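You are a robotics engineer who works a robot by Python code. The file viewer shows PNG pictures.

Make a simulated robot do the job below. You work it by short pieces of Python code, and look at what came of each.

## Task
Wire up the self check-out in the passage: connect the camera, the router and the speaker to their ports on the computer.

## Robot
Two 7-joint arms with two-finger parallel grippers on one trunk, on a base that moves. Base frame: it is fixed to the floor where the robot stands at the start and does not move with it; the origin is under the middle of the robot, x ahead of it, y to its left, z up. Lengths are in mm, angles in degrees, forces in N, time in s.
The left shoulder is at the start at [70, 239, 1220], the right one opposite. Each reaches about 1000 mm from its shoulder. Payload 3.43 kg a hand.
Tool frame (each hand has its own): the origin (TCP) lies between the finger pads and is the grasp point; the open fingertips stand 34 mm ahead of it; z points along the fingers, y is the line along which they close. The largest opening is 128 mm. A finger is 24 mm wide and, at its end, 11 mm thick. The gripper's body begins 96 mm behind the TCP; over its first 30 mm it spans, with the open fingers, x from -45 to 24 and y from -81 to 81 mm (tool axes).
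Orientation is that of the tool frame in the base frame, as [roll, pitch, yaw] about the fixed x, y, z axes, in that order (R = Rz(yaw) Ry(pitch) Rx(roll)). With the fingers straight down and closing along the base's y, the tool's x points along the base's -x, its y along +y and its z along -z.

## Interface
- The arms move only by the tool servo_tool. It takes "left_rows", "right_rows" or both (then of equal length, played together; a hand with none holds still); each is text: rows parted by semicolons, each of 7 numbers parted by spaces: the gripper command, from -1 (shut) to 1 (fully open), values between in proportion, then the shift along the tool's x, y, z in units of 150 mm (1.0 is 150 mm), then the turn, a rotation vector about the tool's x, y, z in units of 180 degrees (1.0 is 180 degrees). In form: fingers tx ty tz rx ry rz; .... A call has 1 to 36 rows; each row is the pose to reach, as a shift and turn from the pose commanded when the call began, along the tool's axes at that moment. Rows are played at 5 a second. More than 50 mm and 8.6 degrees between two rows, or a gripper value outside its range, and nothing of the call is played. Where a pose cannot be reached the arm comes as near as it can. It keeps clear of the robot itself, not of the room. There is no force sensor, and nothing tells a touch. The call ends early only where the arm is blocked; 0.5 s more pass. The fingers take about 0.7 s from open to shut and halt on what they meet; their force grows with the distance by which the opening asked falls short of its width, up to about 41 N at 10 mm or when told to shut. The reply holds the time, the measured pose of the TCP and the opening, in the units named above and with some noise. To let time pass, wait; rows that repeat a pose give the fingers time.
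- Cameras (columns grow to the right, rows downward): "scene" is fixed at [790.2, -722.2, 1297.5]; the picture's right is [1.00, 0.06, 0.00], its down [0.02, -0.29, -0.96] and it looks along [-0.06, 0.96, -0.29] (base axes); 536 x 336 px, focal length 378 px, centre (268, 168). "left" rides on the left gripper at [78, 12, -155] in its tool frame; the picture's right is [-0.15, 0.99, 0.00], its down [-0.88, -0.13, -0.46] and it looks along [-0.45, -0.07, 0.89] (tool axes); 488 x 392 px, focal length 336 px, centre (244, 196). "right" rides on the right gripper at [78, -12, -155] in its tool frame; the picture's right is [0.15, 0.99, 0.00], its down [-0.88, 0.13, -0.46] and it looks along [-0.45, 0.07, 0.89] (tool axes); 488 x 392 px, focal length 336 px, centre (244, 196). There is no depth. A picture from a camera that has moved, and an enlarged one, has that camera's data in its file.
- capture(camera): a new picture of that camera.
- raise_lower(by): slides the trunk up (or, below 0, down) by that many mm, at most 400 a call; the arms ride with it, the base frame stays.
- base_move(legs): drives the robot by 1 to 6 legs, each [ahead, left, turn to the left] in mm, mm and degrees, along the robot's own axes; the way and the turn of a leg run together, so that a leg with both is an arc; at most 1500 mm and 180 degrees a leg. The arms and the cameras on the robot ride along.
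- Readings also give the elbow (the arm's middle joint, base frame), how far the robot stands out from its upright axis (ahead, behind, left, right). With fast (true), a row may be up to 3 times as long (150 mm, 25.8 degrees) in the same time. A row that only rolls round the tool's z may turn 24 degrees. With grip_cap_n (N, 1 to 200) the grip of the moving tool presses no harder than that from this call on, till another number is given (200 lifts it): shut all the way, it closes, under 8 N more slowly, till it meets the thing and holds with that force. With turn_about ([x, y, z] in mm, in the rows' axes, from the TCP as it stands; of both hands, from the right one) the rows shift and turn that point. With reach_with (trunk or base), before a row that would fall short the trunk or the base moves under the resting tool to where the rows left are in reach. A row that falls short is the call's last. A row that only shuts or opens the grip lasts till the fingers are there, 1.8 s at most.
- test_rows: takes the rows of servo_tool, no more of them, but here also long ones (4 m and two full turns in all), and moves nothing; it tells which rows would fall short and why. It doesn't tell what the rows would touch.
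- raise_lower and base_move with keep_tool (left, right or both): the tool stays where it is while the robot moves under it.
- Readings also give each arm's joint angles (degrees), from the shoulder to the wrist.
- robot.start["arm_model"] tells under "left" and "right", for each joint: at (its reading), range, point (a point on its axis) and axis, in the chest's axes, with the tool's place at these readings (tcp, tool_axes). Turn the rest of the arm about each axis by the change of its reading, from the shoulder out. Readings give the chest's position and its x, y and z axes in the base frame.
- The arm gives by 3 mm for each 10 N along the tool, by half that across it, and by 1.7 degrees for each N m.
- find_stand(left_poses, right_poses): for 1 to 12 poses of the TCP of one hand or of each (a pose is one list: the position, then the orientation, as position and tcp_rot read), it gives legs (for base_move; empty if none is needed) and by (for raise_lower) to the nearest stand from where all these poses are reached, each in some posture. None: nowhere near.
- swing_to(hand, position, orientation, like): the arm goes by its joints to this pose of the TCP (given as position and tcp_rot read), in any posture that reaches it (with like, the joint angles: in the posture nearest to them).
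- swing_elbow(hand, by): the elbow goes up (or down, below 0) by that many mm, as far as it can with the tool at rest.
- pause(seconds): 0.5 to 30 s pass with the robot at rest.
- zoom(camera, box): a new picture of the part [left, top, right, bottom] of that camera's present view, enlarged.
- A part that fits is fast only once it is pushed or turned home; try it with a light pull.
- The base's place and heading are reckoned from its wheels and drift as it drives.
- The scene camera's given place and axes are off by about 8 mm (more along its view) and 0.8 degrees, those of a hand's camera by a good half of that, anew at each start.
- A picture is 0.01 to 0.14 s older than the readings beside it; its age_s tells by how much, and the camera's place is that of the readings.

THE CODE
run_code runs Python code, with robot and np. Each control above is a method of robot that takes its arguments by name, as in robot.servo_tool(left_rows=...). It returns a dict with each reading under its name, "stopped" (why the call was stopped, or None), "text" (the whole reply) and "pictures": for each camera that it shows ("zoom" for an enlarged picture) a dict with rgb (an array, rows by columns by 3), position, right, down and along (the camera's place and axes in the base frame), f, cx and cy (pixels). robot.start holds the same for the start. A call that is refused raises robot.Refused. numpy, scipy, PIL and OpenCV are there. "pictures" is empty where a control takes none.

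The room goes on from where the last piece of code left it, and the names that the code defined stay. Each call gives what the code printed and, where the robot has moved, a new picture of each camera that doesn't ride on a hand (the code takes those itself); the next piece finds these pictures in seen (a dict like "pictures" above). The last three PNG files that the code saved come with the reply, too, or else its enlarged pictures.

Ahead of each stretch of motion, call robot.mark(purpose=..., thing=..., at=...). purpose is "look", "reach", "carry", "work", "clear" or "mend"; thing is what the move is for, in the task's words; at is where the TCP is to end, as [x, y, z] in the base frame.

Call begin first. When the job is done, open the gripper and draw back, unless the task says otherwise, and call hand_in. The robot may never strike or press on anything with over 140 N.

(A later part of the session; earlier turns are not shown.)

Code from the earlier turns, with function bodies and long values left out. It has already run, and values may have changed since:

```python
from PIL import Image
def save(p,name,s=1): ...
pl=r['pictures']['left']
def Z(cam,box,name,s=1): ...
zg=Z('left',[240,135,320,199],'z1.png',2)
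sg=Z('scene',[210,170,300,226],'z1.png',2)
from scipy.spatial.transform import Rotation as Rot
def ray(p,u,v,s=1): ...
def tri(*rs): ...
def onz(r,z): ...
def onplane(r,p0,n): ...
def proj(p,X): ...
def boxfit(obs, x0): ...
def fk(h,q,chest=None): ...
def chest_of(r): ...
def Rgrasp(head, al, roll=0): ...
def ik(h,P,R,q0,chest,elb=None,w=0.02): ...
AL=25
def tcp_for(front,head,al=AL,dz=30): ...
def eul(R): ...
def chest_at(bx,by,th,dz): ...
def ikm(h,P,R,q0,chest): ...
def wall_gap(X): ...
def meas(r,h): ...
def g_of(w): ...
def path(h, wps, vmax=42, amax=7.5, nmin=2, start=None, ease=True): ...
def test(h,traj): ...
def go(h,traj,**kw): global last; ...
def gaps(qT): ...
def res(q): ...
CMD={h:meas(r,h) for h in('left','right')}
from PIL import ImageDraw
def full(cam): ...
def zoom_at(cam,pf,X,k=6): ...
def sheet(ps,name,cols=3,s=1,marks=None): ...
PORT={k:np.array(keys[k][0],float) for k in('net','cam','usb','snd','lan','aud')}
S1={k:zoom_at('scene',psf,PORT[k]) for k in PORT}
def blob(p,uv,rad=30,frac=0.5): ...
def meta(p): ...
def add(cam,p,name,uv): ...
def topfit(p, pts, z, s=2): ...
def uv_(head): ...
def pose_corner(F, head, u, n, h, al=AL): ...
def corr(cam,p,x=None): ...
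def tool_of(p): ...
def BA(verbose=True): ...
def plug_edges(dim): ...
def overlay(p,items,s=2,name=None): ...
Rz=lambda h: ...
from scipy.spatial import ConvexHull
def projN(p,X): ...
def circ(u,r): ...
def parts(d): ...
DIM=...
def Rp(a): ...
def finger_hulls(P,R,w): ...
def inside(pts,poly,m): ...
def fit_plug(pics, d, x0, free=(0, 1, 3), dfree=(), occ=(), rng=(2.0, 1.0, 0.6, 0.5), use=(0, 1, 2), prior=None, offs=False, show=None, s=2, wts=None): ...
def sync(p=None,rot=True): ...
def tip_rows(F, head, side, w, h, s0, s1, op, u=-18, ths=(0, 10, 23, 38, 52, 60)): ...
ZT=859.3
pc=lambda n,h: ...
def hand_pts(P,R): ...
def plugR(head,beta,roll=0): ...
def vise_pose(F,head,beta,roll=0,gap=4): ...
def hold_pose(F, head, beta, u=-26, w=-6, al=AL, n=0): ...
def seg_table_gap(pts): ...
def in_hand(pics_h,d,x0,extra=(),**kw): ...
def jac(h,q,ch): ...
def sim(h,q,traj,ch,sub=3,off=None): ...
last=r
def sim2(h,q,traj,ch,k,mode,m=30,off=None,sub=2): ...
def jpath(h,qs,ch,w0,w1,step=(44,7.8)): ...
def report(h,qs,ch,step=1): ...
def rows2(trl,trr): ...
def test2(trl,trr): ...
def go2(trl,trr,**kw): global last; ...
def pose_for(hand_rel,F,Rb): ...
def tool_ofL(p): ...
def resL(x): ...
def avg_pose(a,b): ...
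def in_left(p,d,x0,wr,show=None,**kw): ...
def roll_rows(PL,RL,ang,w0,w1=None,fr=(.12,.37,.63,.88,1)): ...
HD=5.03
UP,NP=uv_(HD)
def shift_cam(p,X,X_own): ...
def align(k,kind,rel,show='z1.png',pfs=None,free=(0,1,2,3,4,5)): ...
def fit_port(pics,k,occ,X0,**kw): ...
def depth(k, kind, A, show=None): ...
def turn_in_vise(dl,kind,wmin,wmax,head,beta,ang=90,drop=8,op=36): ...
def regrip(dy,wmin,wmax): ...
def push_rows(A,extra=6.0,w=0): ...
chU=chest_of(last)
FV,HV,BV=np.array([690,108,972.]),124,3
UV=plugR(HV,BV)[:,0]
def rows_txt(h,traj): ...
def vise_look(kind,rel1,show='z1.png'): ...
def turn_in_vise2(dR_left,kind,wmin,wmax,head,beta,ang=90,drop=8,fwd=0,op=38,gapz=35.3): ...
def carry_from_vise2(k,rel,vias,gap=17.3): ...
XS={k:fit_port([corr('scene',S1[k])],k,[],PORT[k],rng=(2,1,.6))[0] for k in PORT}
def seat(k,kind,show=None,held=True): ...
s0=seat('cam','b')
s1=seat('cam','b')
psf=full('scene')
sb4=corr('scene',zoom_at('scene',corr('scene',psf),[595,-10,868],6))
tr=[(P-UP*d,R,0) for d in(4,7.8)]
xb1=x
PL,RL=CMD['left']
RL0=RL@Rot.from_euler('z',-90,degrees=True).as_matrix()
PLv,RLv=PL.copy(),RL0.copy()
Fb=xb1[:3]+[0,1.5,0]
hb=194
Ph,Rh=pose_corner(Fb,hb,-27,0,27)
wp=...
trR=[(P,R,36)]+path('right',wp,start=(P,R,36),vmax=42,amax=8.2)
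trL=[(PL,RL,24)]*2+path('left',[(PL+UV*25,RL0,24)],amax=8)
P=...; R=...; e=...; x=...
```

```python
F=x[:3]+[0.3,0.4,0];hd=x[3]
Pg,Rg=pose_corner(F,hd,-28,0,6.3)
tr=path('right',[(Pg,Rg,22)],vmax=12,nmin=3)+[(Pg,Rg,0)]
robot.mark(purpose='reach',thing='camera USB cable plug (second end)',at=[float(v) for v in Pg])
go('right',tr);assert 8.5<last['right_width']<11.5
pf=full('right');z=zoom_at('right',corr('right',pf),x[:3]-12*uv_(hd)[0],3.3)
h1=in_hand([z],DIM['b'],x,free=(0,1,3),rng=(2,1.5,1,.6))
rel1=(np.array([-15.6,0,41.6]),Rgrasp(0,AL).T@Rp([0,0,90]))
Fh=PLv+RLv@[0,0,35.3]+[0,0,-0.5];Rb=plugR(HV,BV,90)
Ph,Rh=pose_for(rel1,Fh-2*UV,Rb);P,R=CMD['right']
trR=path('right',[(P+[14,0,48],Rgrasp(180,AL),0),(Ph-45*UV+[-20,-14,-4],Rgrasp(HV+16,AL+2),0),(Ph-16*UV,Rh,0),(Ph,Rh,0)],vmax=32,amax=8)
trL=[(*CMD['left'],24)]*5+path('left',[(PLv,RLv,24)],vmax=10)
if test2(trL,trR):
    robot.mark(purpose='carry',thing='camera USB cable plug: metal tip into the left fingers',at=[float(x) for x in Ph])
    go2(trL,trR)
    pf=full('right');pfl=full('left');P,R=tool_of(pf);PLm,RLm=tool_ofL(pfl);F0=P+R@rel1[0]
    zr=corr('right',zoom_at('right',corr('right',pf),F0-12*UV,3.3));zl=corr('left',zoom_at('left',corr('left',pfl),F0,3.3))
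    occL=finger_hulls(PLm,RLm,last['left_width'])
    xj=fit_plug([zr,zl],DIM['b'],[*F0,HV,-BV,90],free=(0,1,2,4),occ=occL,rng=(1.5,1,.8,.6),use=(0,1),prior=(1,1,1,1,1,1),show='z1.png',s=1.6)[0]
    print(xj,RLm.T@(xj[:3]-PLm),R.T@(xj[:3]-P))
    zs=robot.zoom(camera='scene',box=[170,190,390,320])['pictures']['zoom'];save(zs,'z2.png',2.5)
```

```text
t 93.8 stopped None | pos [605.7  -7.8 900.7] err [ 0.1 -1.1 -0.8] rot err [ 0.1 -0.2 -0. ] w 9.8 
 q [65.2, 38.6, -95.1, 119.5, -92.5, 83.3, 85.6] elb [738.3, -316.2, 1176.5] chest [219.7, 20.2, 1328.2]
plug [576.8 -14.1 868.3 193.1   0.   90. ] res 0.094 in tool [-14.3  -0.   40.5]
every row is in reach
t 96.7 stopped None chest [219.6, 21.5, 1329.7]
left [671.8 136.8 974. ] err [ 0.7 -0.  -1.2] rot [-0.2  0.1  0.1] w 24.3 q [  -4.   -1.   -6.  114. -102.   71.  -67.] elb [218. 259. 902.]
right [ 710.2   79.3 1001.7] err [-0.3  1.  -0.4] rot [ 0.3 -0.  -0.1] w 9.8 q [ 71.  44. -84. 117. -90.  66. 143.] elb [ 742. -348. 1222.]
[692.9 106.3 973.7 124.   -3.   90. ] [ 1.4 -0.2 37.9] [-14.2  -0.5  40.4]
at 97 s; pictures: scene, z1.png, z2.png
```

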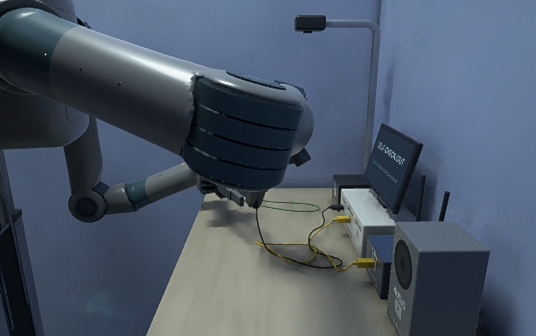

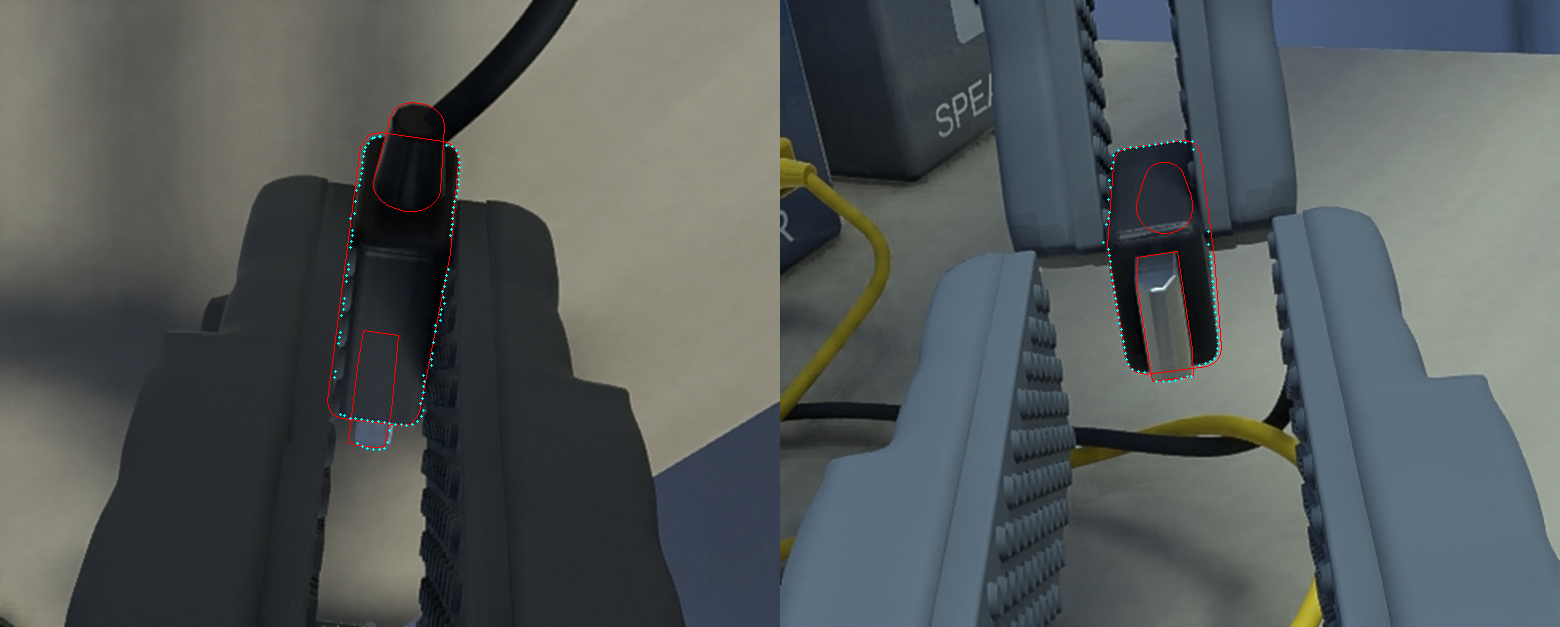

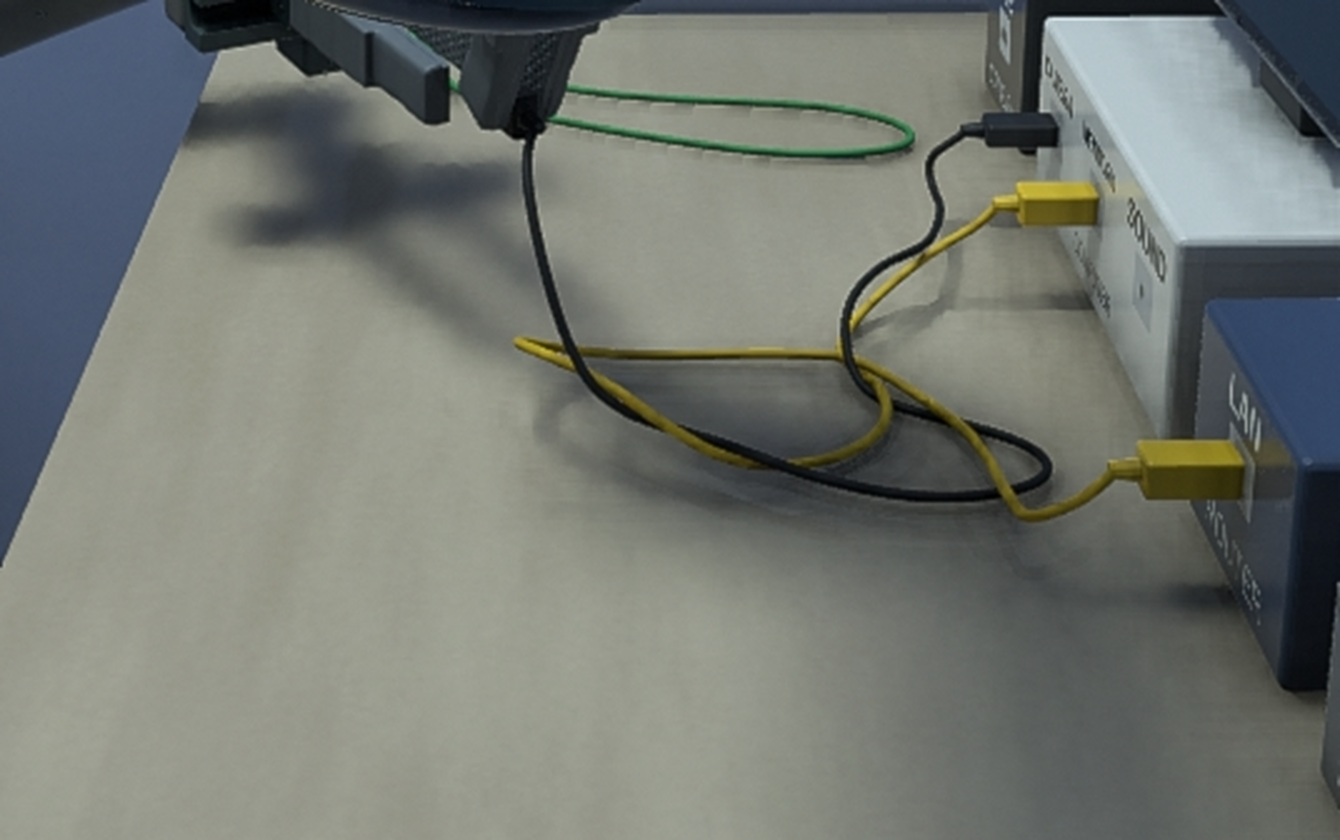

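```python
hr=turn_in_vise2([-1.4,0.2,-2.6],'b',2,5.5,HV,BV,fwd=0)
# reach for the camera's own port
chU=chest_of(last)
for al in(25,32):
    Pp,Rp_=pose_for((np.array([-18,0,35]),Rgrasp(0,al).T),PORT['usb']+6*UP,plugR(HD,0))
    for dz in(0,-100):
        s=ikm('right',Pp,Rp_,np.array([82,-5,-100,50,-120,75,-90.]),(chU[0]+[0,0,dz],chU[1]));print(al,dz,s[0].round(0),round(s[1],1),s[2].round(0))
```

```text
t 97.7 stopped None chest [219.6, 21.4, 1329.7]
left [670.5 137.4 973.8] err [-0.6  0.6 -1.4] rot [-0.2  0.2  0. ] w 3.4 q [  -4.   -1.   -6.  114. -102.   71.  -67.] elb [214. 263. 900.]
right [ 708.8   80.9 1000.6] err [-0.1  0.5 -0.3] rot [ 0.3 -0.   0. ] w 9.8 q [ 70.  44. -84. 117. -90.  66. 143.] elb [ 739. -349. 1222.]
every row is in reach
t 99.8 stopped None chest [219.6, 21.6, 1329.2]
left [670.8 136.4 975.2] err [-0.3 -0.4  0. ] rot [-0.4 -0.   0. ] w 3.4 q [  -3.    5.  -12.  114.  -99.   63. -156.] elb [208. 305. 903.]
right [708.9  80.9 992.3] err [ 0.2  0.1 -0.6] rot [0.3 0.1 0.1] w 37.8 q [ 70.  44. -84. 117. -90.  66. 143.] elb [ 740. -347. 1217.]
[690.4 109.1 972.5 124.3  -2.6   0. ] in right [-19.1  -1.1  32.8] in left [ 0.1  0.7 34.7]
25 0 [  72.  -11.  -90.   48. -130.   75. -101.] 0.0 [ 696.   46. 1205.]
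25 -100 [  82.   -9.  -90.   56. -122.   82.  -99.] 0.0 [ 720.   35. 1169.]
32 0 [  72.  -10.  -94.   54. -137.   75.  -93.] 0.0 [ 698.   38. 1197.]
32 -100 [  80.   -8.  -91.   62. -131.   83.  -93.] 0.0 [ 721.   27. 1154.]
at 100 s; pictures: scene, z1.png
```

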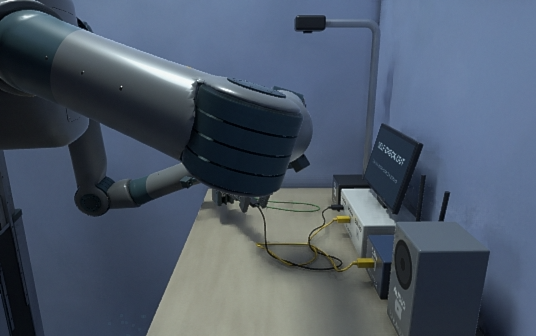

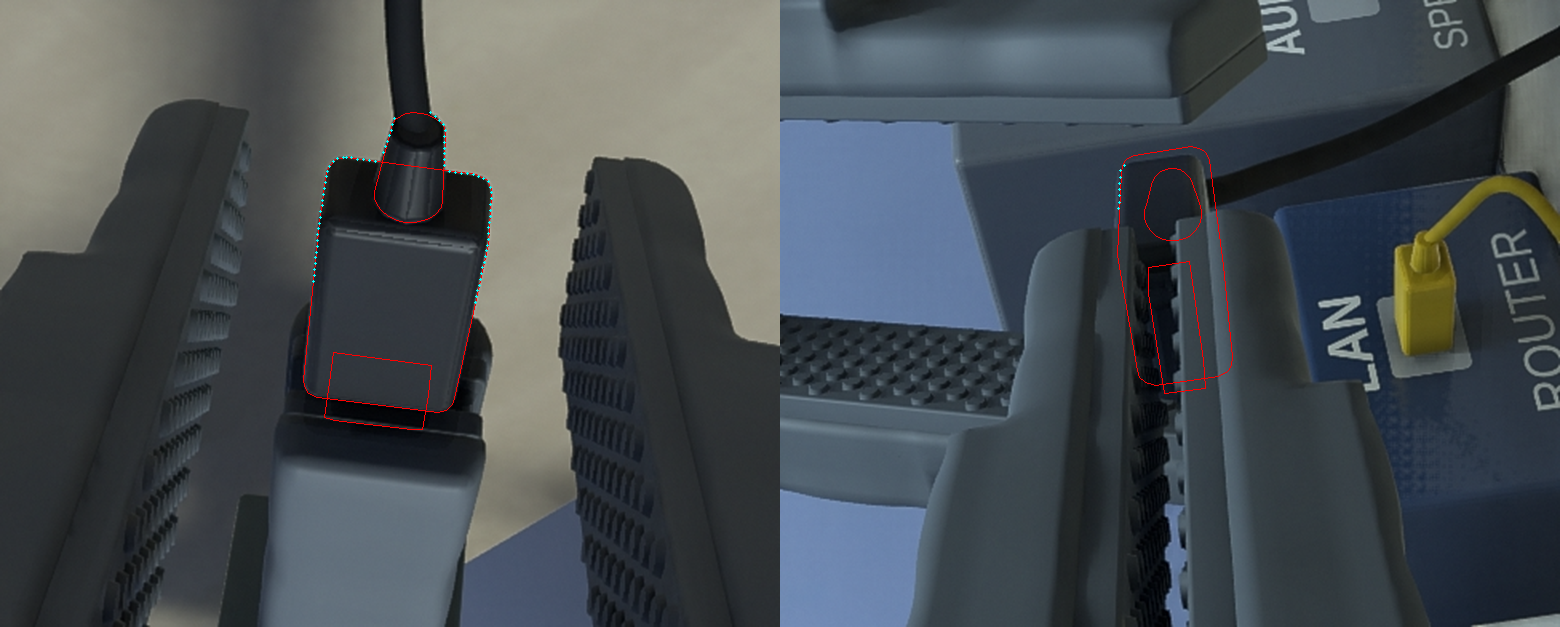

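```python
regrip(-1.1,15,19)
rel=(np.array([-18.6,0,32.6]),Rgrasp(0,AL).T@Rp([0,0,0]))
P,R=CMD['right'];PL,RL=CMD['left']
vias=[([740,58,968],185,-2),([790,90,968],255,-10),([835,200,958],318,-8),([858,300,940],350,-3)]
wp=[(P-22*UV+[0,0,2],Rz(5)@R,0)]+[(*pose_for(rel,F_,plugR(h_,b_)),0) for F_,h_,b_ in vias]
trR=[(P,R,0)]+path('right',wp,amax=8.3);trL=[(PL,RL,24)]
print(len(trR));report('right',sim2('right',np.array(last['right_joint angles']),trR,chU,2,'lim',20),chU,6)
if test2(trL,trR):
    robot.mark(purpose='carry',thing='camera USB cable plug to the camera USB port',at=[float(x) for x in pose_for(rel,PORT['usb']-17.3*UP,plugR(HD,0))[0]])
    go2(trL,trR)
    zs=robot.zoom(camera='scene',box=[230,180,390,290])['pictures']['zoom'];save(zs,'z2.png',2.5)
    save(full('right'),'z1.png',2)
```

```text
t 100.4 stopped None | pos [709.6  81.9 992. ] err [ 0.   0.5 -0.9] rot err [0.2 0.2 0.1] w 16.7 
 q [69.7, 43.7, -84.1, 116.6, -90.1, 65.9, 142.5] elb [739.6, -347.4, 1216.6] chest [219.7, 21.6, 1329.2]
31
0 [ 70.  44. -84. 116. -90.  66. 142.] tcp [710.  81. 993.] elb [ 738. -347. 1217.] wall 381.0 [871. 538.] oh 383.0 tab 342.0
6 [ 74.  36. -86.  98. -79.  85.  93.] tcp [758.  61. 992.] elb [ 760. -292. 1232.] wall 385.0 [818. 502.] oh 363.0 tab 347.0
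12 [ 78.  26. -90.  90. -85.  97.  50.] tcp [782.  73. 992.] elb [ 777. -216. 1249.] wall 355.0 [744. 422.] oh 321.0 tab 355.0
18 [ 82.  18. -95.  89. -95.  97.  10.] tcp [799. 122. 995.] elb [ 780. -150. 1272.] wall 260.0 [678. 347.] oh 253.0 tab 363.0
24 [  85.    8. -101.   84. -103.   92.  -33.] tcp [812. 201. 986.] elb [ 769.  -77. 1285.] wall 183.0 [605. 274.] oh 212.0 tab 353.0
30 [  85.   -3. -106.   74. -112.   80.  -69.] tcp [829. 305. 963.] elb [ 742.   -3. 1280.] wall 131.0 [528. 205.] oh 212.0 tab 323.0
every row is in reach
t 108.3 stopped None chest [221.6, 22.9, 1329.6]
left [670.9 136.4 975.5] err [-0.2 -0.4  0.3] rot [-0.4 -0.1  0.2] w 24.3 q [  -3.    5.  -12.  114.  -99.   63. -155.] elb [207. 303. 903.]
right [828.  303.8 963.5] err [-1.  -1.3  0.2] rot [-0.1 -0.1  0.1] w 16.7 q [  84.   -3. -106.   75. -113.   81.  -68.] elb [ 740.   -3. 1281.]
at 108 s; pictures: scene, z2.png, z1.png
```

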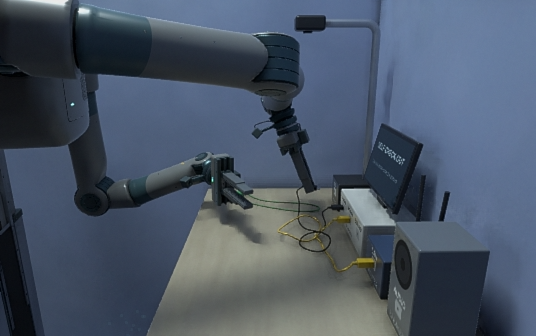

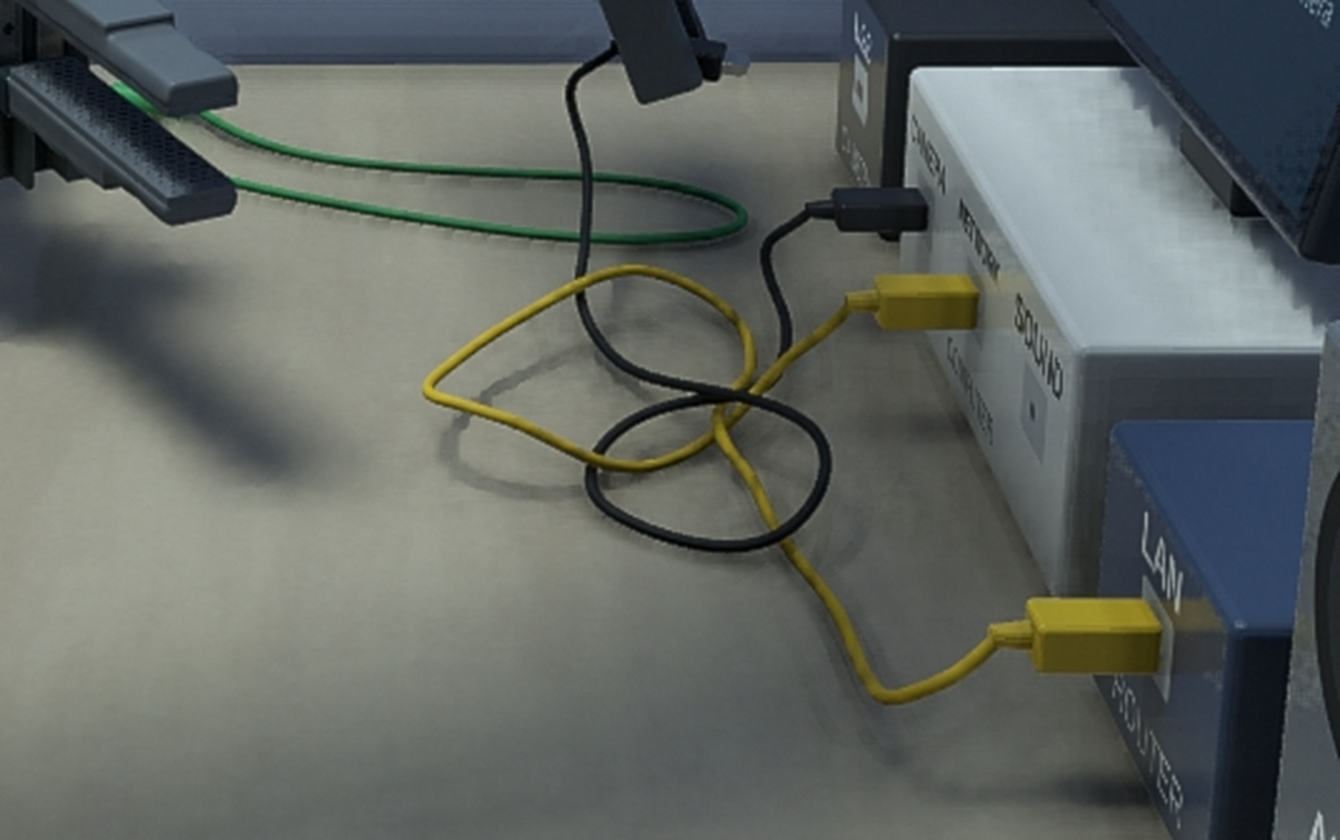

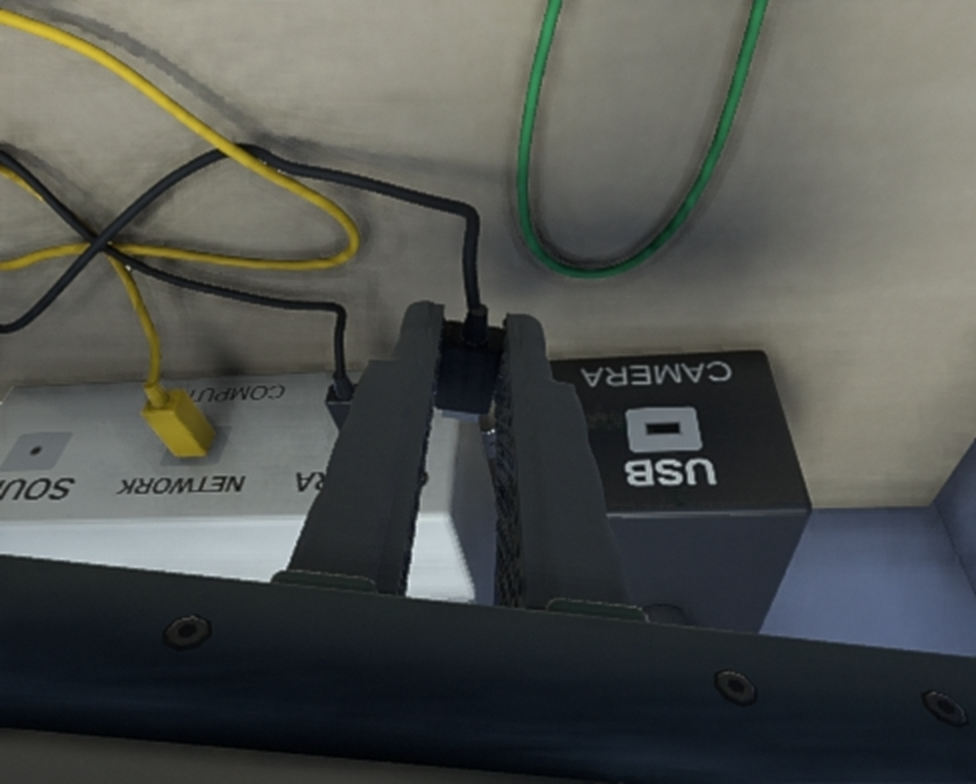

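```python
Pp,Rp_=pose_for(rel,PORT['usb']-17.3*UP+[0,1.5,0],plugR(HD,0))
tr=path('right',[(*pose_for(rel,PORT['usb']-32*UP+[0,-14,10],plugR(HD-4,-1)),0),(Pp,Rp_,0)],vmax=25)
if 'fall short' not in test('right',tr)['text']:
    go('right',tr)
    A=align('usb','b',rel)
```

```text
every row is in reach
t 110.0 stopped None | pos [867.4 374.7 926.7] err [ 0.3  2.3 -0.1] rot err [-0.2 -0.3 -0.1] w 16.7 
 q [80.4, -11.1, -108.0, 55.6, -115.7, 69.6, -89.7] elb [711.3, 46.7, 1251.6] chest [221.5, 23.4, 1329.6]
port [914.8 375.1 907.3] vs stored [-0.1  0.   2.2] [23, 41] 0.085 | plug ypr [ 4.5 -2.3 -6. ] res 0.114 in tool [-20.5  -0.9  34.2]
tip - port (u,n,z) [-2.91, 2.11, -2.0]  front - port [-12.2, 2.19, -2.37]  tool-cmd [2.2 2.  0.3]
at 110 s; pictures: scene, z1.png
```

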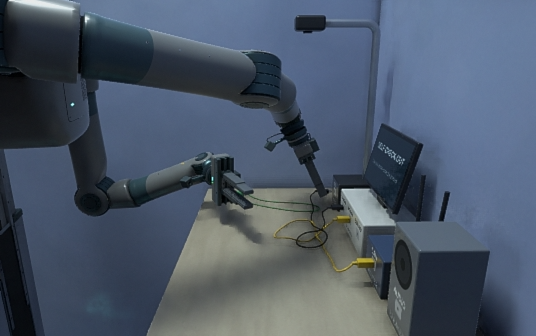

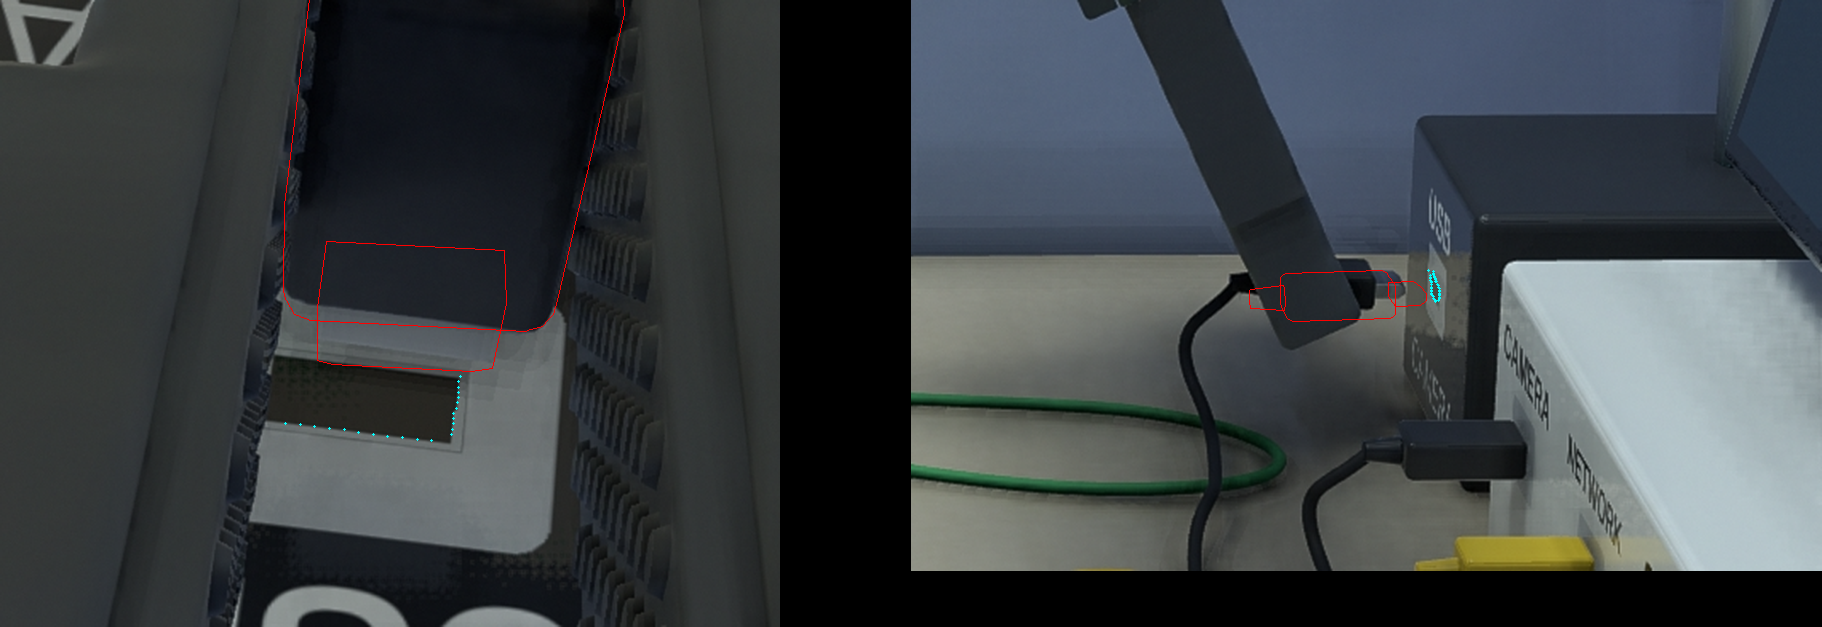

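```python
def align2(k,kind,rel,show='z1.png',dscene=(0,0,0),pitch_free=True):
    pf=full('right');psf=full('scene');P,R=tool_of(pf);F0=P+R@rel[0];e=Rot.from_matrix(R@rel[1]).as_euler('xyz',degrees=True)[::-1]
    zr=zoom_at('right',corr('right',pf),F0-12*UP,3.3);z6=zoom_at('right',corr('right',pf),(PORT[k]+F0)/2,6);zs=zoom_at('scene',corr('scene',psf),F0-5*UP,6)
    qr,q6,qs=corr('right',zr),corr('right',z6),corr('scene',zs);fh=finger_hulls(P,R,last['right_width']);D=DIM[kind]
    xs=fit_plug([qs],D,[*(F0+dscene),*e],free=(0,2,4),occ=fh,rng=(2,1.5,1,.6),prior=(3,3,3,1,1.5,1))[0]
    e[1]=xs[4]
    xh=fit_plug([qr,q6],D,[*F0,*e],free=(0,1),occ=fh,rng=(2,1.5,1,.6))[0]
    occ=fh+[xh[:3]+q@Rp(xh[3:]).T for q in parts(D)]
    Xh,_,n,e2,Eh=fit_port([q6],k,occ,PORT[k]);Xs=XS[k]
    B=np.c_[UP,NP,[0,0,1]];th=xh[:3]+Rp(xh[3:])[:,0]*D['tl'];ts=xs[:3]+Rp(xs[3:])[:,0]*D['tl']
    # tip relative to port: two rays, each camera shifted so that its port is at the origin
    d,err=tri((q6['position']-Xh,(th-q6['position'])/np.linalg.norm(th-q6['position'])),(qs['position']-Xs,(ts-qs['position'])/np.linalg.norm(ts-qs['position'])))
    tip=B.T@d;front=tip-B.T@Rp(xs[3:])[:,0]*D['tl']
    print('tip - port (u,n,z)',tip.round(2).tolist(),'ray miss',err.round(2).tolist(),'| hand only',(B.T@(th-Xh)).round(2).tolist(),'scene only',(B.T@(ts-Xs)).round(2).tolist(),'ypr',xs[3:],'port',Xh-PORT[k],n,'in tool',R.T@(xh[:3]-P))
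    ims=[]
    for p,x,s in((q6,xh,1.6),(qs,xs,2.0)):
        im=Image.fromarray(p['rgb'].astype(np.uint8));im=im.resize((int(im.width*s),int(im.height*s)),Image.LANCZOS);dr=ImageDraw.Draw(im)
        for q in parts(D):
            P2=projN(p,x[:3]+q@Rp(x[3:]).T)*s;hv=ConvexHull(P2).vertices;dr.line([tuple(P2[i]) for i in list(hv)+[hv[0]]],fill=(255,0,0))
        for e_ in (Eh[0]*s if p is q6 else [proj(p,Xs)*s]): dr.ellipse([e_[0]-1,e_[1]-1,e_[0]+1,e_[1]+1],fill=(0,255,255))
        ims.append({'rgb':np.array(im)})
    sheet(ims,show,cols=2)
    return dict(tip=tip,front=front,B=B,P=P,R=R)
A=align2('usb','b',rel)
```

```text
tip - port (u,n,z) [-5.63, 2.72, -0.39] ray miss [1.2, 1.2] | hand only [-23.63, 1.96, 10.94] scene only [-4.99, 2.73, 0.65] ypr [ 5.   0.3 -0.2] port [ 18.9   2.7 -10.6] [36] in tool [-19.4  -0.2  33. ]
at 110 s; pictures: none, as the robot has not moved
```

```python
_fp2=fit_port
def fit_port(pics,k,occ,X0,**kw):
    out=list(_fp2(pics,k,occ,X0,**kw))
    if len(pics)==1:
        o=np.array(pics[0]['position']);out[0]=onplane((o,out[0]-o),X0,UP) if abs((out[0]-o)@UP)/np.linalg.norm(out[0]-o)>.5 else o+(out[0]-o)*np.linalg.norm(X0-o)/np.linalg.norm(out[0]-o)
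    return out
XS={k:fit_port([corr('scene',S1[k])],k,[],PORT[k],rng=(2,1,.6))[0] for k in PORT};print({k:(XS[k]-PORT[k]).round(1).tolist() for k in PORT})
A=align2('usb','b',rel,show='a1.png')
```

```text
{'net': [0.0, 0.0, 0.0], 'cam': [-0.1, 0.1, 0.3], 'usb': [0.1, 0.0, 0.2], 'snd': [-0.0, 0.0, 0.1], 'lan': [0.1, -0.0, -0.0], 'aud': [0.1, 0.0, 0.1]}
tip - port (u,n,z) [-5.59, 2.45, -0.12] ray miss [1.0, 1.0] | hand only [-4.55, 2.33, -2.07] scene only [-4.94, 3.07, 0.52] ypr [ 5.   0.4 -0.2] port [-0.1  0.7  2.4] [36] in tool [-19.4  -0.2  33. ]
at 110 s; pictures: none, as the robot has not moved
```

View /workdir/runs/start0/a1.png

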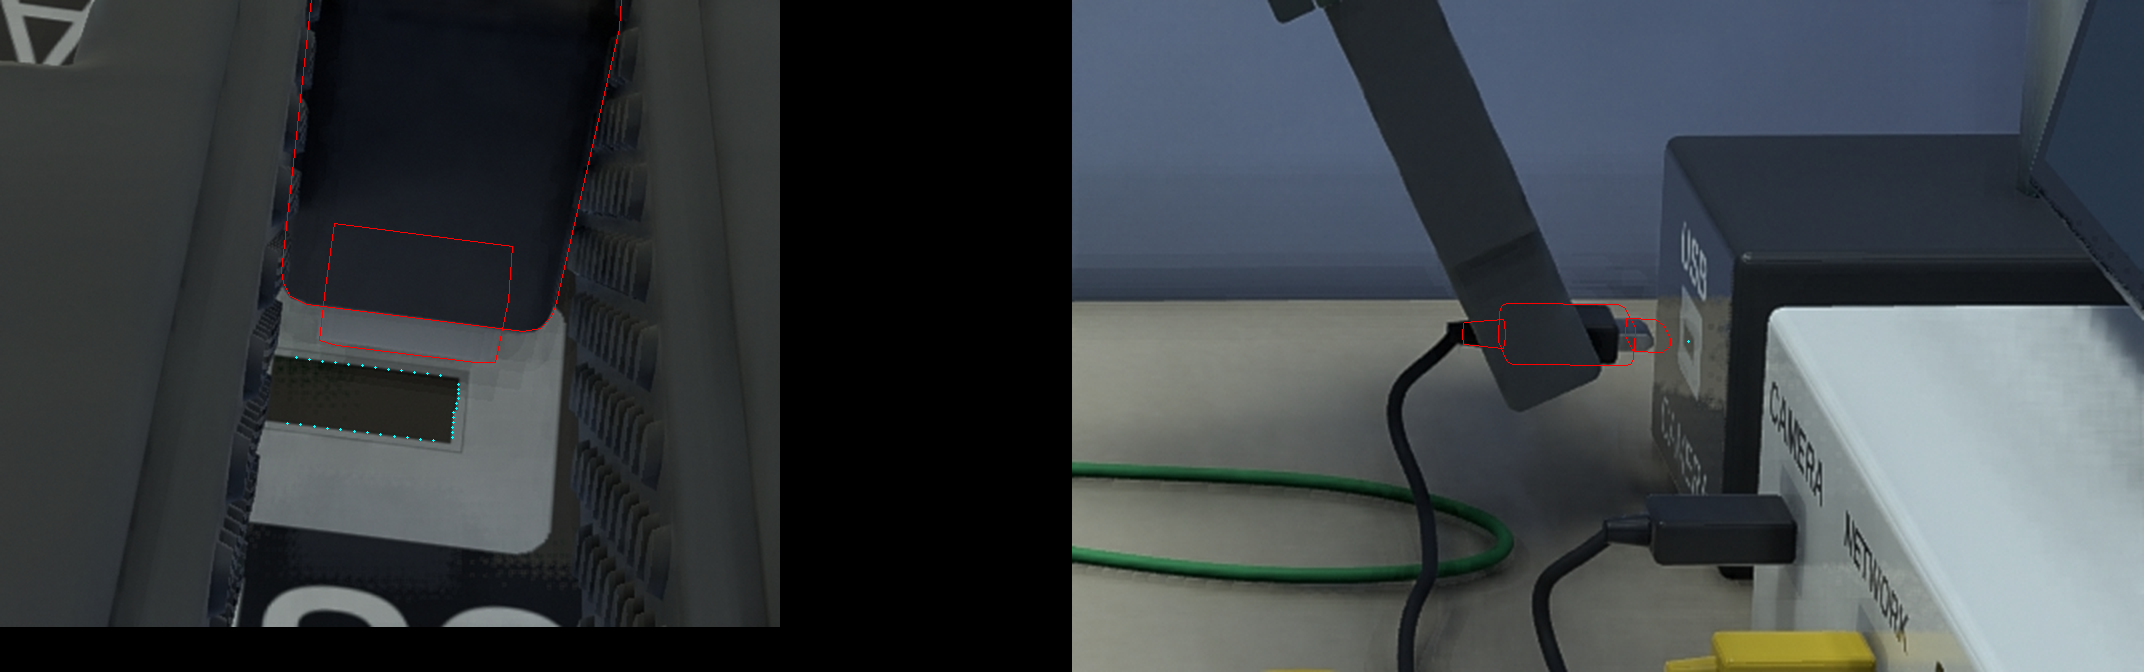

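```python
_sheet=sheet
def sheet(ps,name,cols=3,s=1,marks=None):
    _sheet(ps,name,cols,s,marks);im=Image.open(name)
    if im.width>1800: im.resize((1800,int(im.height*1800/im.width)),Image.LANCZOS).save(name)
A=align2('usb','b',rel,show='a1.png',dscene=(-4.3,0,0))
```

```text
tip - port (u,n,z) [-9.25, 2.13, 1.1] ray miss [0.16, 0.16] | hand only [-4.54, 2.31, -2.05] scene only [-9.08, 3.44, 0.5] ypr [ 5.   0.3 -0.2] port [-0.1  0.7  2.4] [36] in tool [-19.4  -0.2  33. ]
at 110 s; pictures: a1.png
```

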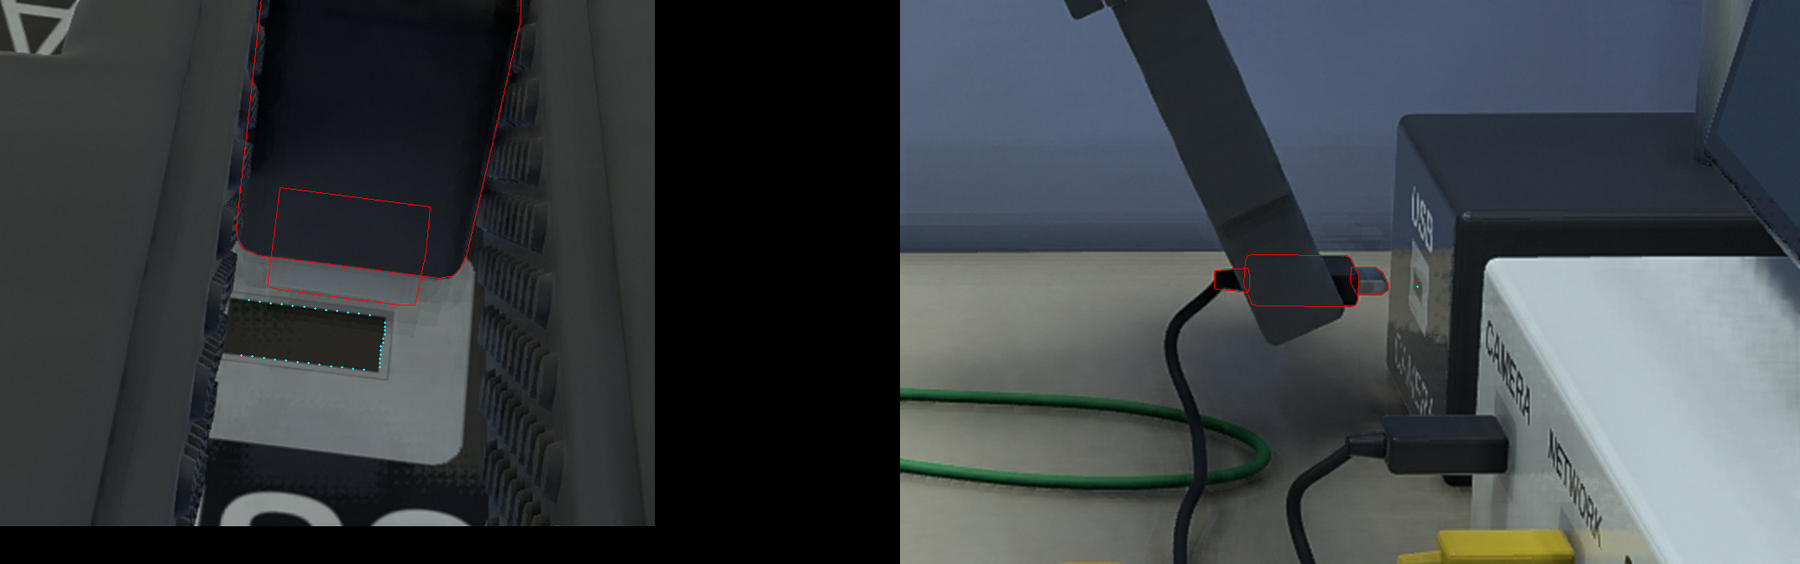

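```python
tr=push_rows(A,6.5)
if 'fall short' not in test('right',tr)['text']:
    robot.mark(purpose='work',thing='camera USB cable plug into the camera USB port',at=[float(x) for x in tr[-1][0]])
    go('right',tr)
    s0=seat('usb','b','z1.png')
    pf=full('right');save(zoom_at('right',corr('right',pf),PORT['usb']-12*UP,4),'z2.png',2)
```

```text
every row is in reach
t 112.0 stopped None | pos [886.  373.7 926.4] err [-6.3  1.2  0.7] rot err [-0.   0.5 -0. ] w 16.7 
 q [79.7, -11.7, -107.3, 50.3, -114.0, 67.8, -94.7] elb [708.8, 51.3, 1245.6] chest [217.3, 22.7, 1327.9]
usb front - face -0.21, dz 0.35
at 112 s; pictures: scene, z1.png, z2.png
```

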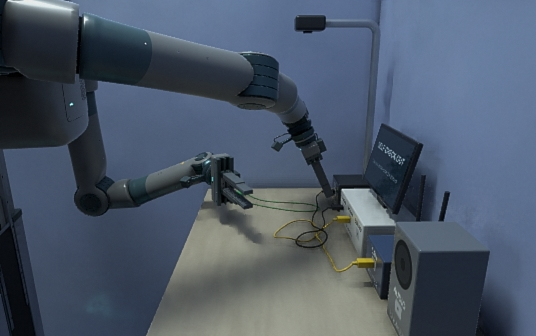

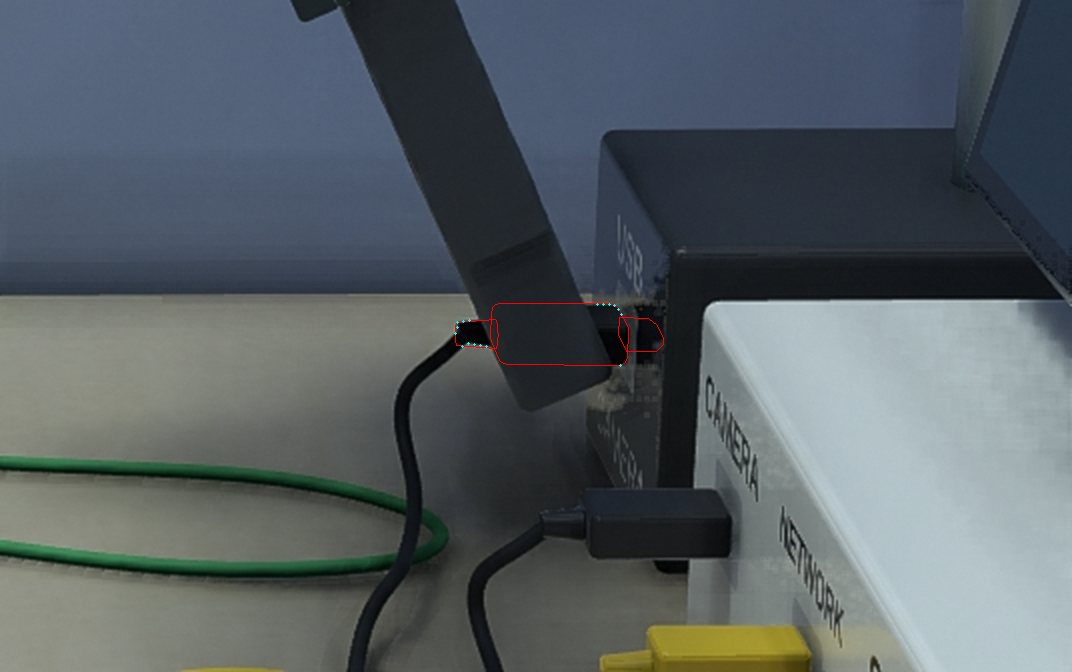

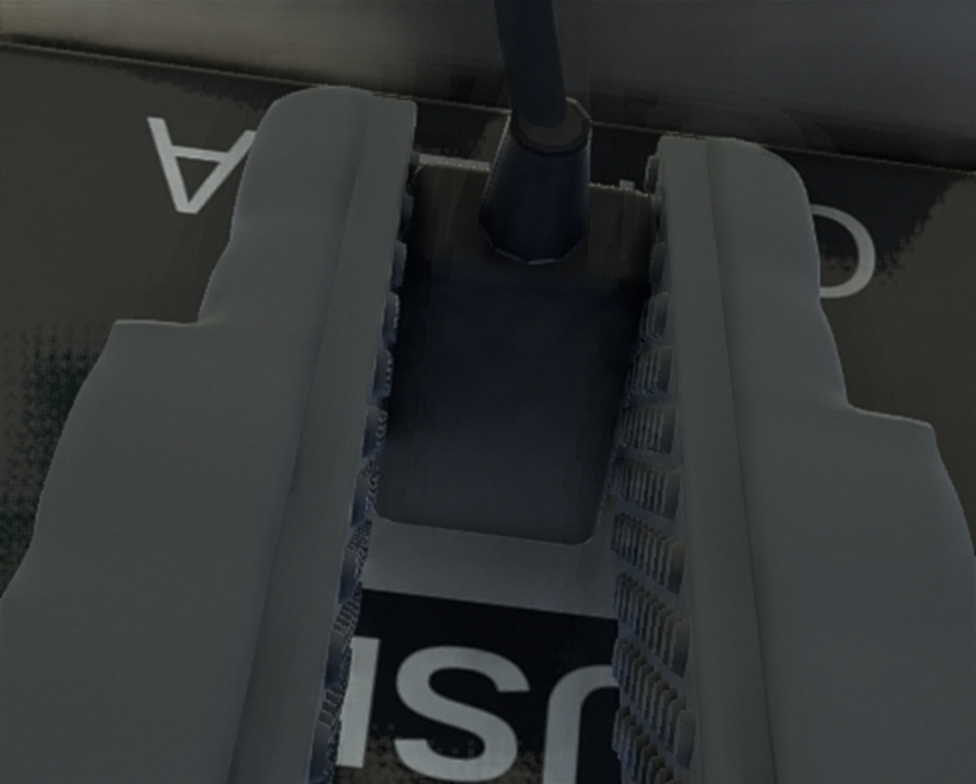

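```python
P,R=CMD['right'];tr=[(P-UP*d,R,0) for d in(4,7.9)]
robot.mark(purpose='work',thing='camera USB cable plug: light pull to check the fit',at=[float(x) for x in tr[-1][0]])
go('right',tr);seat('usb','b')
qs=corr('scene',sg);ql=corr('left',zg);G={}
for nm,tip,tail in(('g1',((339,172),(211,311)),((270,508),(399,334))),('g2',((598,212),(278,265)),((517,548),(463,289)))):
    a=tri(ray(ql,*tip[0],2),ray(qs,*tip[1],2));b=tri(ray(ql,*tail[0],2),ray(qs,*tail[1],2));d=a[0]-b[0];h=np.degrees(np.arctan2(d[1],d[0]));print(nm,a,b,h,np.linalg.norm(d))
    F=a[0]-14*d/np.linalg.norm(d)
    x,dd,e,off=fit_plug([ql,qs],DIM['g'],[*F,h,0,0],free=(0,1,3),dfree=('L','W','tl','tw','r0','r1','rl'),offs=True,rng=(3,2,1,.6),show='z1.png',s=1.5);print(x,{k:round(float(v),2) for k,v in dd.items()},off);G[nm]=np.r_[F,h]
print('table corner',onz(ray(corr('left',pl),622,190,2),ZT),onz(ray(corr('left',pl),682,640,2),ZT))
psf=full('scene');q=corr('scene',psf);print('table far edge',onz(ray(q,208,188.3),ZT),onz(ray(q,330,187.6),ZT))
chU=chest_of(last)
for nm in G:
    for al in(25,33):
        P_,R_=pose_corner(G[nm],G[nm][3],-27,0,1.5,al)
        for dz in(0,-100):
            s=ikm('right',P_,R_,np.array([75,-10,-90,55,-80,80,100.]),(chU[0]+[0,0,dz],chU[1]));print(nm,al,dz,s[0].round(0),round(s[1],1),s[2].round(0),'wall',wall_gap(hand_pts(P_,R_)[:8]).min().round(0))
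```

```text
t 112.8 stopped None | pos [885.7 373.6 926.1] err [1.3 1.8 0.4] rot err [ 0.2 -0.1  0.1] w 16.7 
 q [80.0, -11.2, -107.6, 52.0, -114.9, 67.9, -93.0] elb [708.5, 48.1, 1247.6] chest [221.4, 22.1, 1329.3]
usb front - face -0.07, dz 0.09
g1 (array([579.8, 420.4, 863.4]), array([0.6, 0.6])) (array([632.9, 403.4, 864.7]), array([1.2, 1.2])) 162.2473333527641 55.72216427249078
[600.2 428.1 863.7 161.8   0.    0. ] {'round': 1.0, 'L': 32.01, 'W': 11.68, 'tl': 12.51, 'tw': 1.42, 'cl': 2.5, 'cw': 1.2, 'r0': 3.76, 'r1': 2.62, 'rl': 10.38} [[-42.2 -19.1]
 [-16.    6.1]]
g2 (array([591.9, 458.3, 863.4]), array([0.6, 0.6])) (array([645.4, 440.8, 864.3]), array([1., 1.])) 161.94229951912186 56.3643763858269
[612.8 470.6 863.6 162.    0.    0. ] {'round': 1.0, 'L': 31.97, 'W': 11.62, 'tl': 12.79, 'tw': 1.01, 'cl': 2.5, 'cw': 1.2, 'r0': 3.91, 'r1': 2.52, 'rl': 10.45} [[-57.7 -16.5]
 [-17.2   8.7]]
table corner [495.3 505.  859.3] [1040.5  545.5  859.3]
table far edge [497.7 499.6 859.3] [916.8 547.4 859.3]
g1 25 0 [ 67. -12. -90.  58. -87.  76. 102.] 0.0 [ 683.   45. 1169.] wall 40.0
g1 25 -100 [ 77. -10. -90.  67. -79.  78. 109.] 0.0 [ 712.   39. 1136.] wall 40.0
g1 33 0 [ 67. -11. -90.  52. -78.  75.  94.] 0.0 [ 683.   42. 1165.] wall 47.0
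g1 33 -100 [ 76.  -8. -90.  62. -71.  77. 102.] 0.0 [ 714.   31. 1128.] wall 47.0
g2 25 0 [ 68. -19. -90.  42. -84.  77.  94.] 0.0 [ 650.   93. 1182.] wall 4.0
g2 25 -100 [ 78. -16. -90.  53. -77.  79. 103.] 0.0 [ 684.   80. 1143.] wall 4.0
g2 33 0 [ 67. -20. -90.  34. -75.  78.  85.] 0.0 [ 644.   98. 1180.] wall 11.0
g2 33 -100 [ 76. -16. -90.  48. -69.  79.  96.] 0.0 [ 685.   76. 1135.] wall 11.0
at 113 s; pictures: scene, z1.png
```

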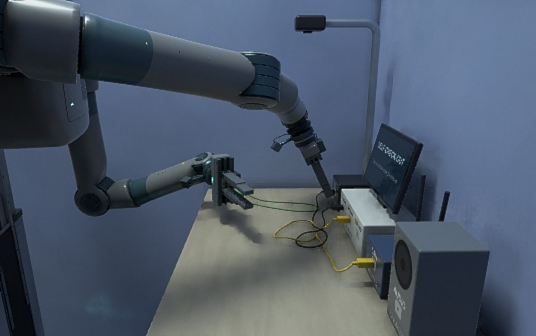

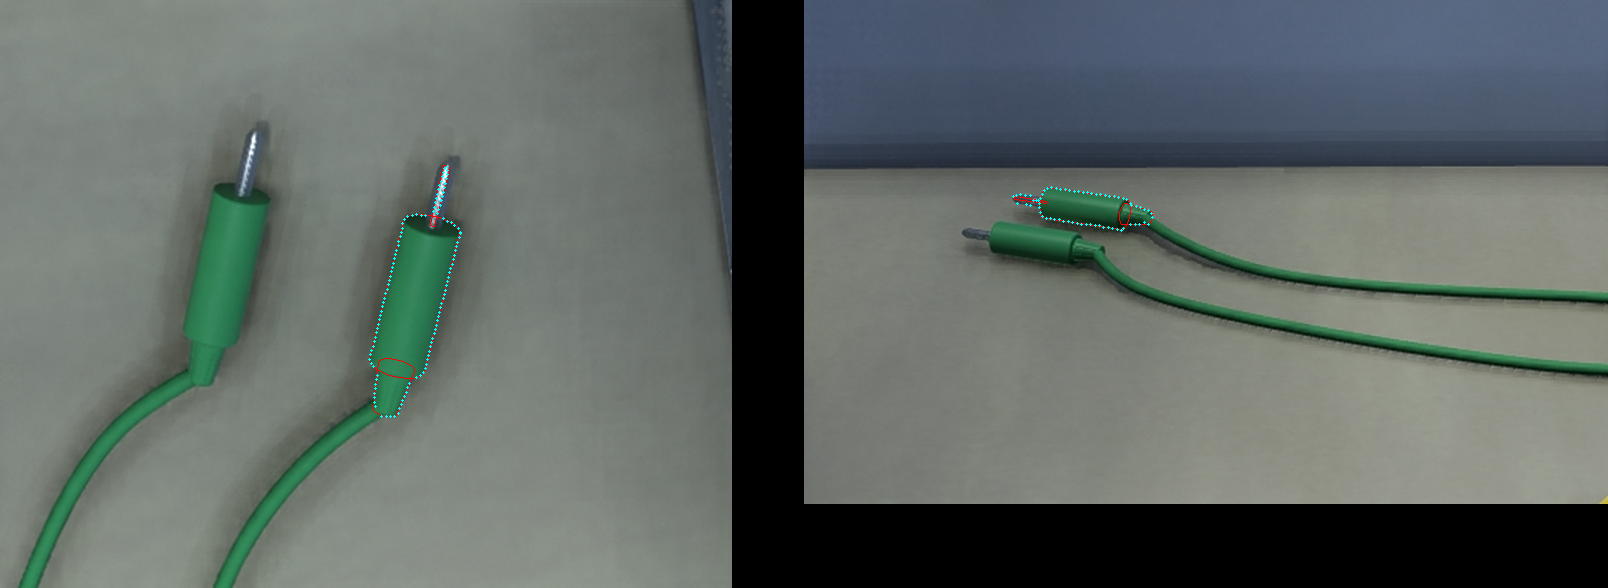

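```python
DIM['g'].update(L=32,W=11.9,tl=14,tw=3.5,cl=2.5,cw=1.2,r0=3.75,r1=2.6,rl=10.2)
ALG=21
P,R=CMD['right'];P=P+UP*1.3;PL,RL=CMD['left']
Fg=G['g1'][:3]+[1,1,0];hg=162
Ph,Rh=pose_corner(Fg,hg,-27,0,26,ALG)
wp=[(P-R[:,2]*40+[0,-4,8],Rgrasp(HD-6,AL-3),36),(np.array([815,300,985.]),Rgrasp(-48,12),36),(np.array([750,280,985.]),Rgrasp(-100,10),34),(np.array([675,335,965.]),Rgrasp(-155,16),32),(Ph,Rh,28)]
trR=[(P,R,36)]+path('right',wp,start=(P,R,36),vmax=42,amax=8.2)
PLr=np.array([545,130,1000.]);RLr=vise_pose([0,0,0],128,0,-45)[1]
trL=path('left',[(PLr,RLr,100)],vmax=18,amax=6)
print(len(trR),len(trL));report('right',sim2('right',np.array(last['right_joint angles']),trR,chU,2,'lim',20),chU,3);report('left',sim2('left',np.array(last['left_joint angles']),trL,chU,8,'lim',20),chU,3)
ok=test2(trL,trR)
```

```text
29 10
0 [  79.  -12. -107.   50. -115.   68.  -94.] tcp [886. 372. 926.] elb [ 705.   52. 1245.] wall 84.0 [470. 166.] oh 237.0 tab 280.0
3 [  83.  -10. -103.   56. -110.   78.  -83.] tcp [860. 360. 974.] elb [ 716.   46. 1274.] wall 83.0 [477. 159.] oh 182.0 tab 336.0
6 [  83.   -7. -100.   62. -106.   86.  -59.] tcp [834. 321. 983.] elb [ 730.   22. 1276.] wall 92.0 [502. 178.] oh 169.0 tab 351.0
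9 [  82.   -4.  -96.   66. -102.   91.  -36.] tcp [807. 296. 985.] elb [ 739.    3. 1269.] wall 95.0 [521. 193.] oh 168.0 tab 357.0
12 [  81.   -2.  -94.   70. -100.   94.  -10.] tcp [778. 284. 985.] elb [ 742.   -7. 1259.] wall 106.0 [532. 200.] oh 171.0 tab 358.0
15 [ 79.  -1. -91.  74. -97.  96.  16.] tcp [747. 280. 985.] elb [ 744.  -16. 1247.] wall 109.0 [541. 205.] oh 176.0 tab 358.0
18 [ 77.  -4. -89.  71. -94.  97.  39.] tcp [714. 297. 979.] elb [ 733.    1. 1233.] wall 99.0 [523. 188.] oh 180.0 tab 350.0
21 [ 74.  -7. -87.  67. -92.  95.  62.] tcp [682. 328. 968.] elb [ 716.   22. 1217.] wall 94.0 [501. 166.] oh 192.0 tab 336.0
24 [ 71.  -9. -85.  65. -92.  90.  85.] tcp [651. 363. 950.] elb [ 702.   32. 1194.] wall 72.0 [489. 154.] oh 215.0 tab 315.0
27 [ 67. -11. -84.  63. -95.  83. 105.] tcp [624. 403. 925.] elb [ 684.   44. 1169.] wall 32.0 [476. 141.] oh 248.0 tab 286.0
30 [ 66. -12. -84.  63. -95.  81. 108.] tcp [621. 408. 921.] elb [ 681.   46. 1166.] wall 27.0 [474. 139.] oh 253.0 tab 282.0
0 [  -3.    5.  -12.  114.  -99.   63. -154.] tcp [666. 137. 976.] elb [208. 305. 901.] wall 243.0 [175. 176.] oh 385.0 tab 119.0
3 [  -9.    5.  -10.  121.  -99.   63. -139.] tcp [624. 134. 985.] elb [163. 291. 903.] wall 238.0 [185. 176.] oh 399.0 tab 133.0
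6 [ -17.    5.   -8.  127.  -98.   63. -124.] tcp [577. 132. 994.] elb [112. 273. 911.] wall 233.0 [199. 178.] oh 421.0 tab 157.0
9 [ -22.    5.   -6.  131.  -98.   63. -114.] tcp [ 545.  130. 1000.] elb [ 76. 259. 921.] wall 232.0 [209. 180.] oh 441.0 tab 181.0
12 [ -22.    5.   -6.  131.  -98.   63. -114.] tcp [ 545.  130. 1000.] elb [ 76. 259. 921.] wall 232.0 [209. 180.] oh 441.0 tab 181.0
every row is in reach
at 113 s; pictures: scene
```

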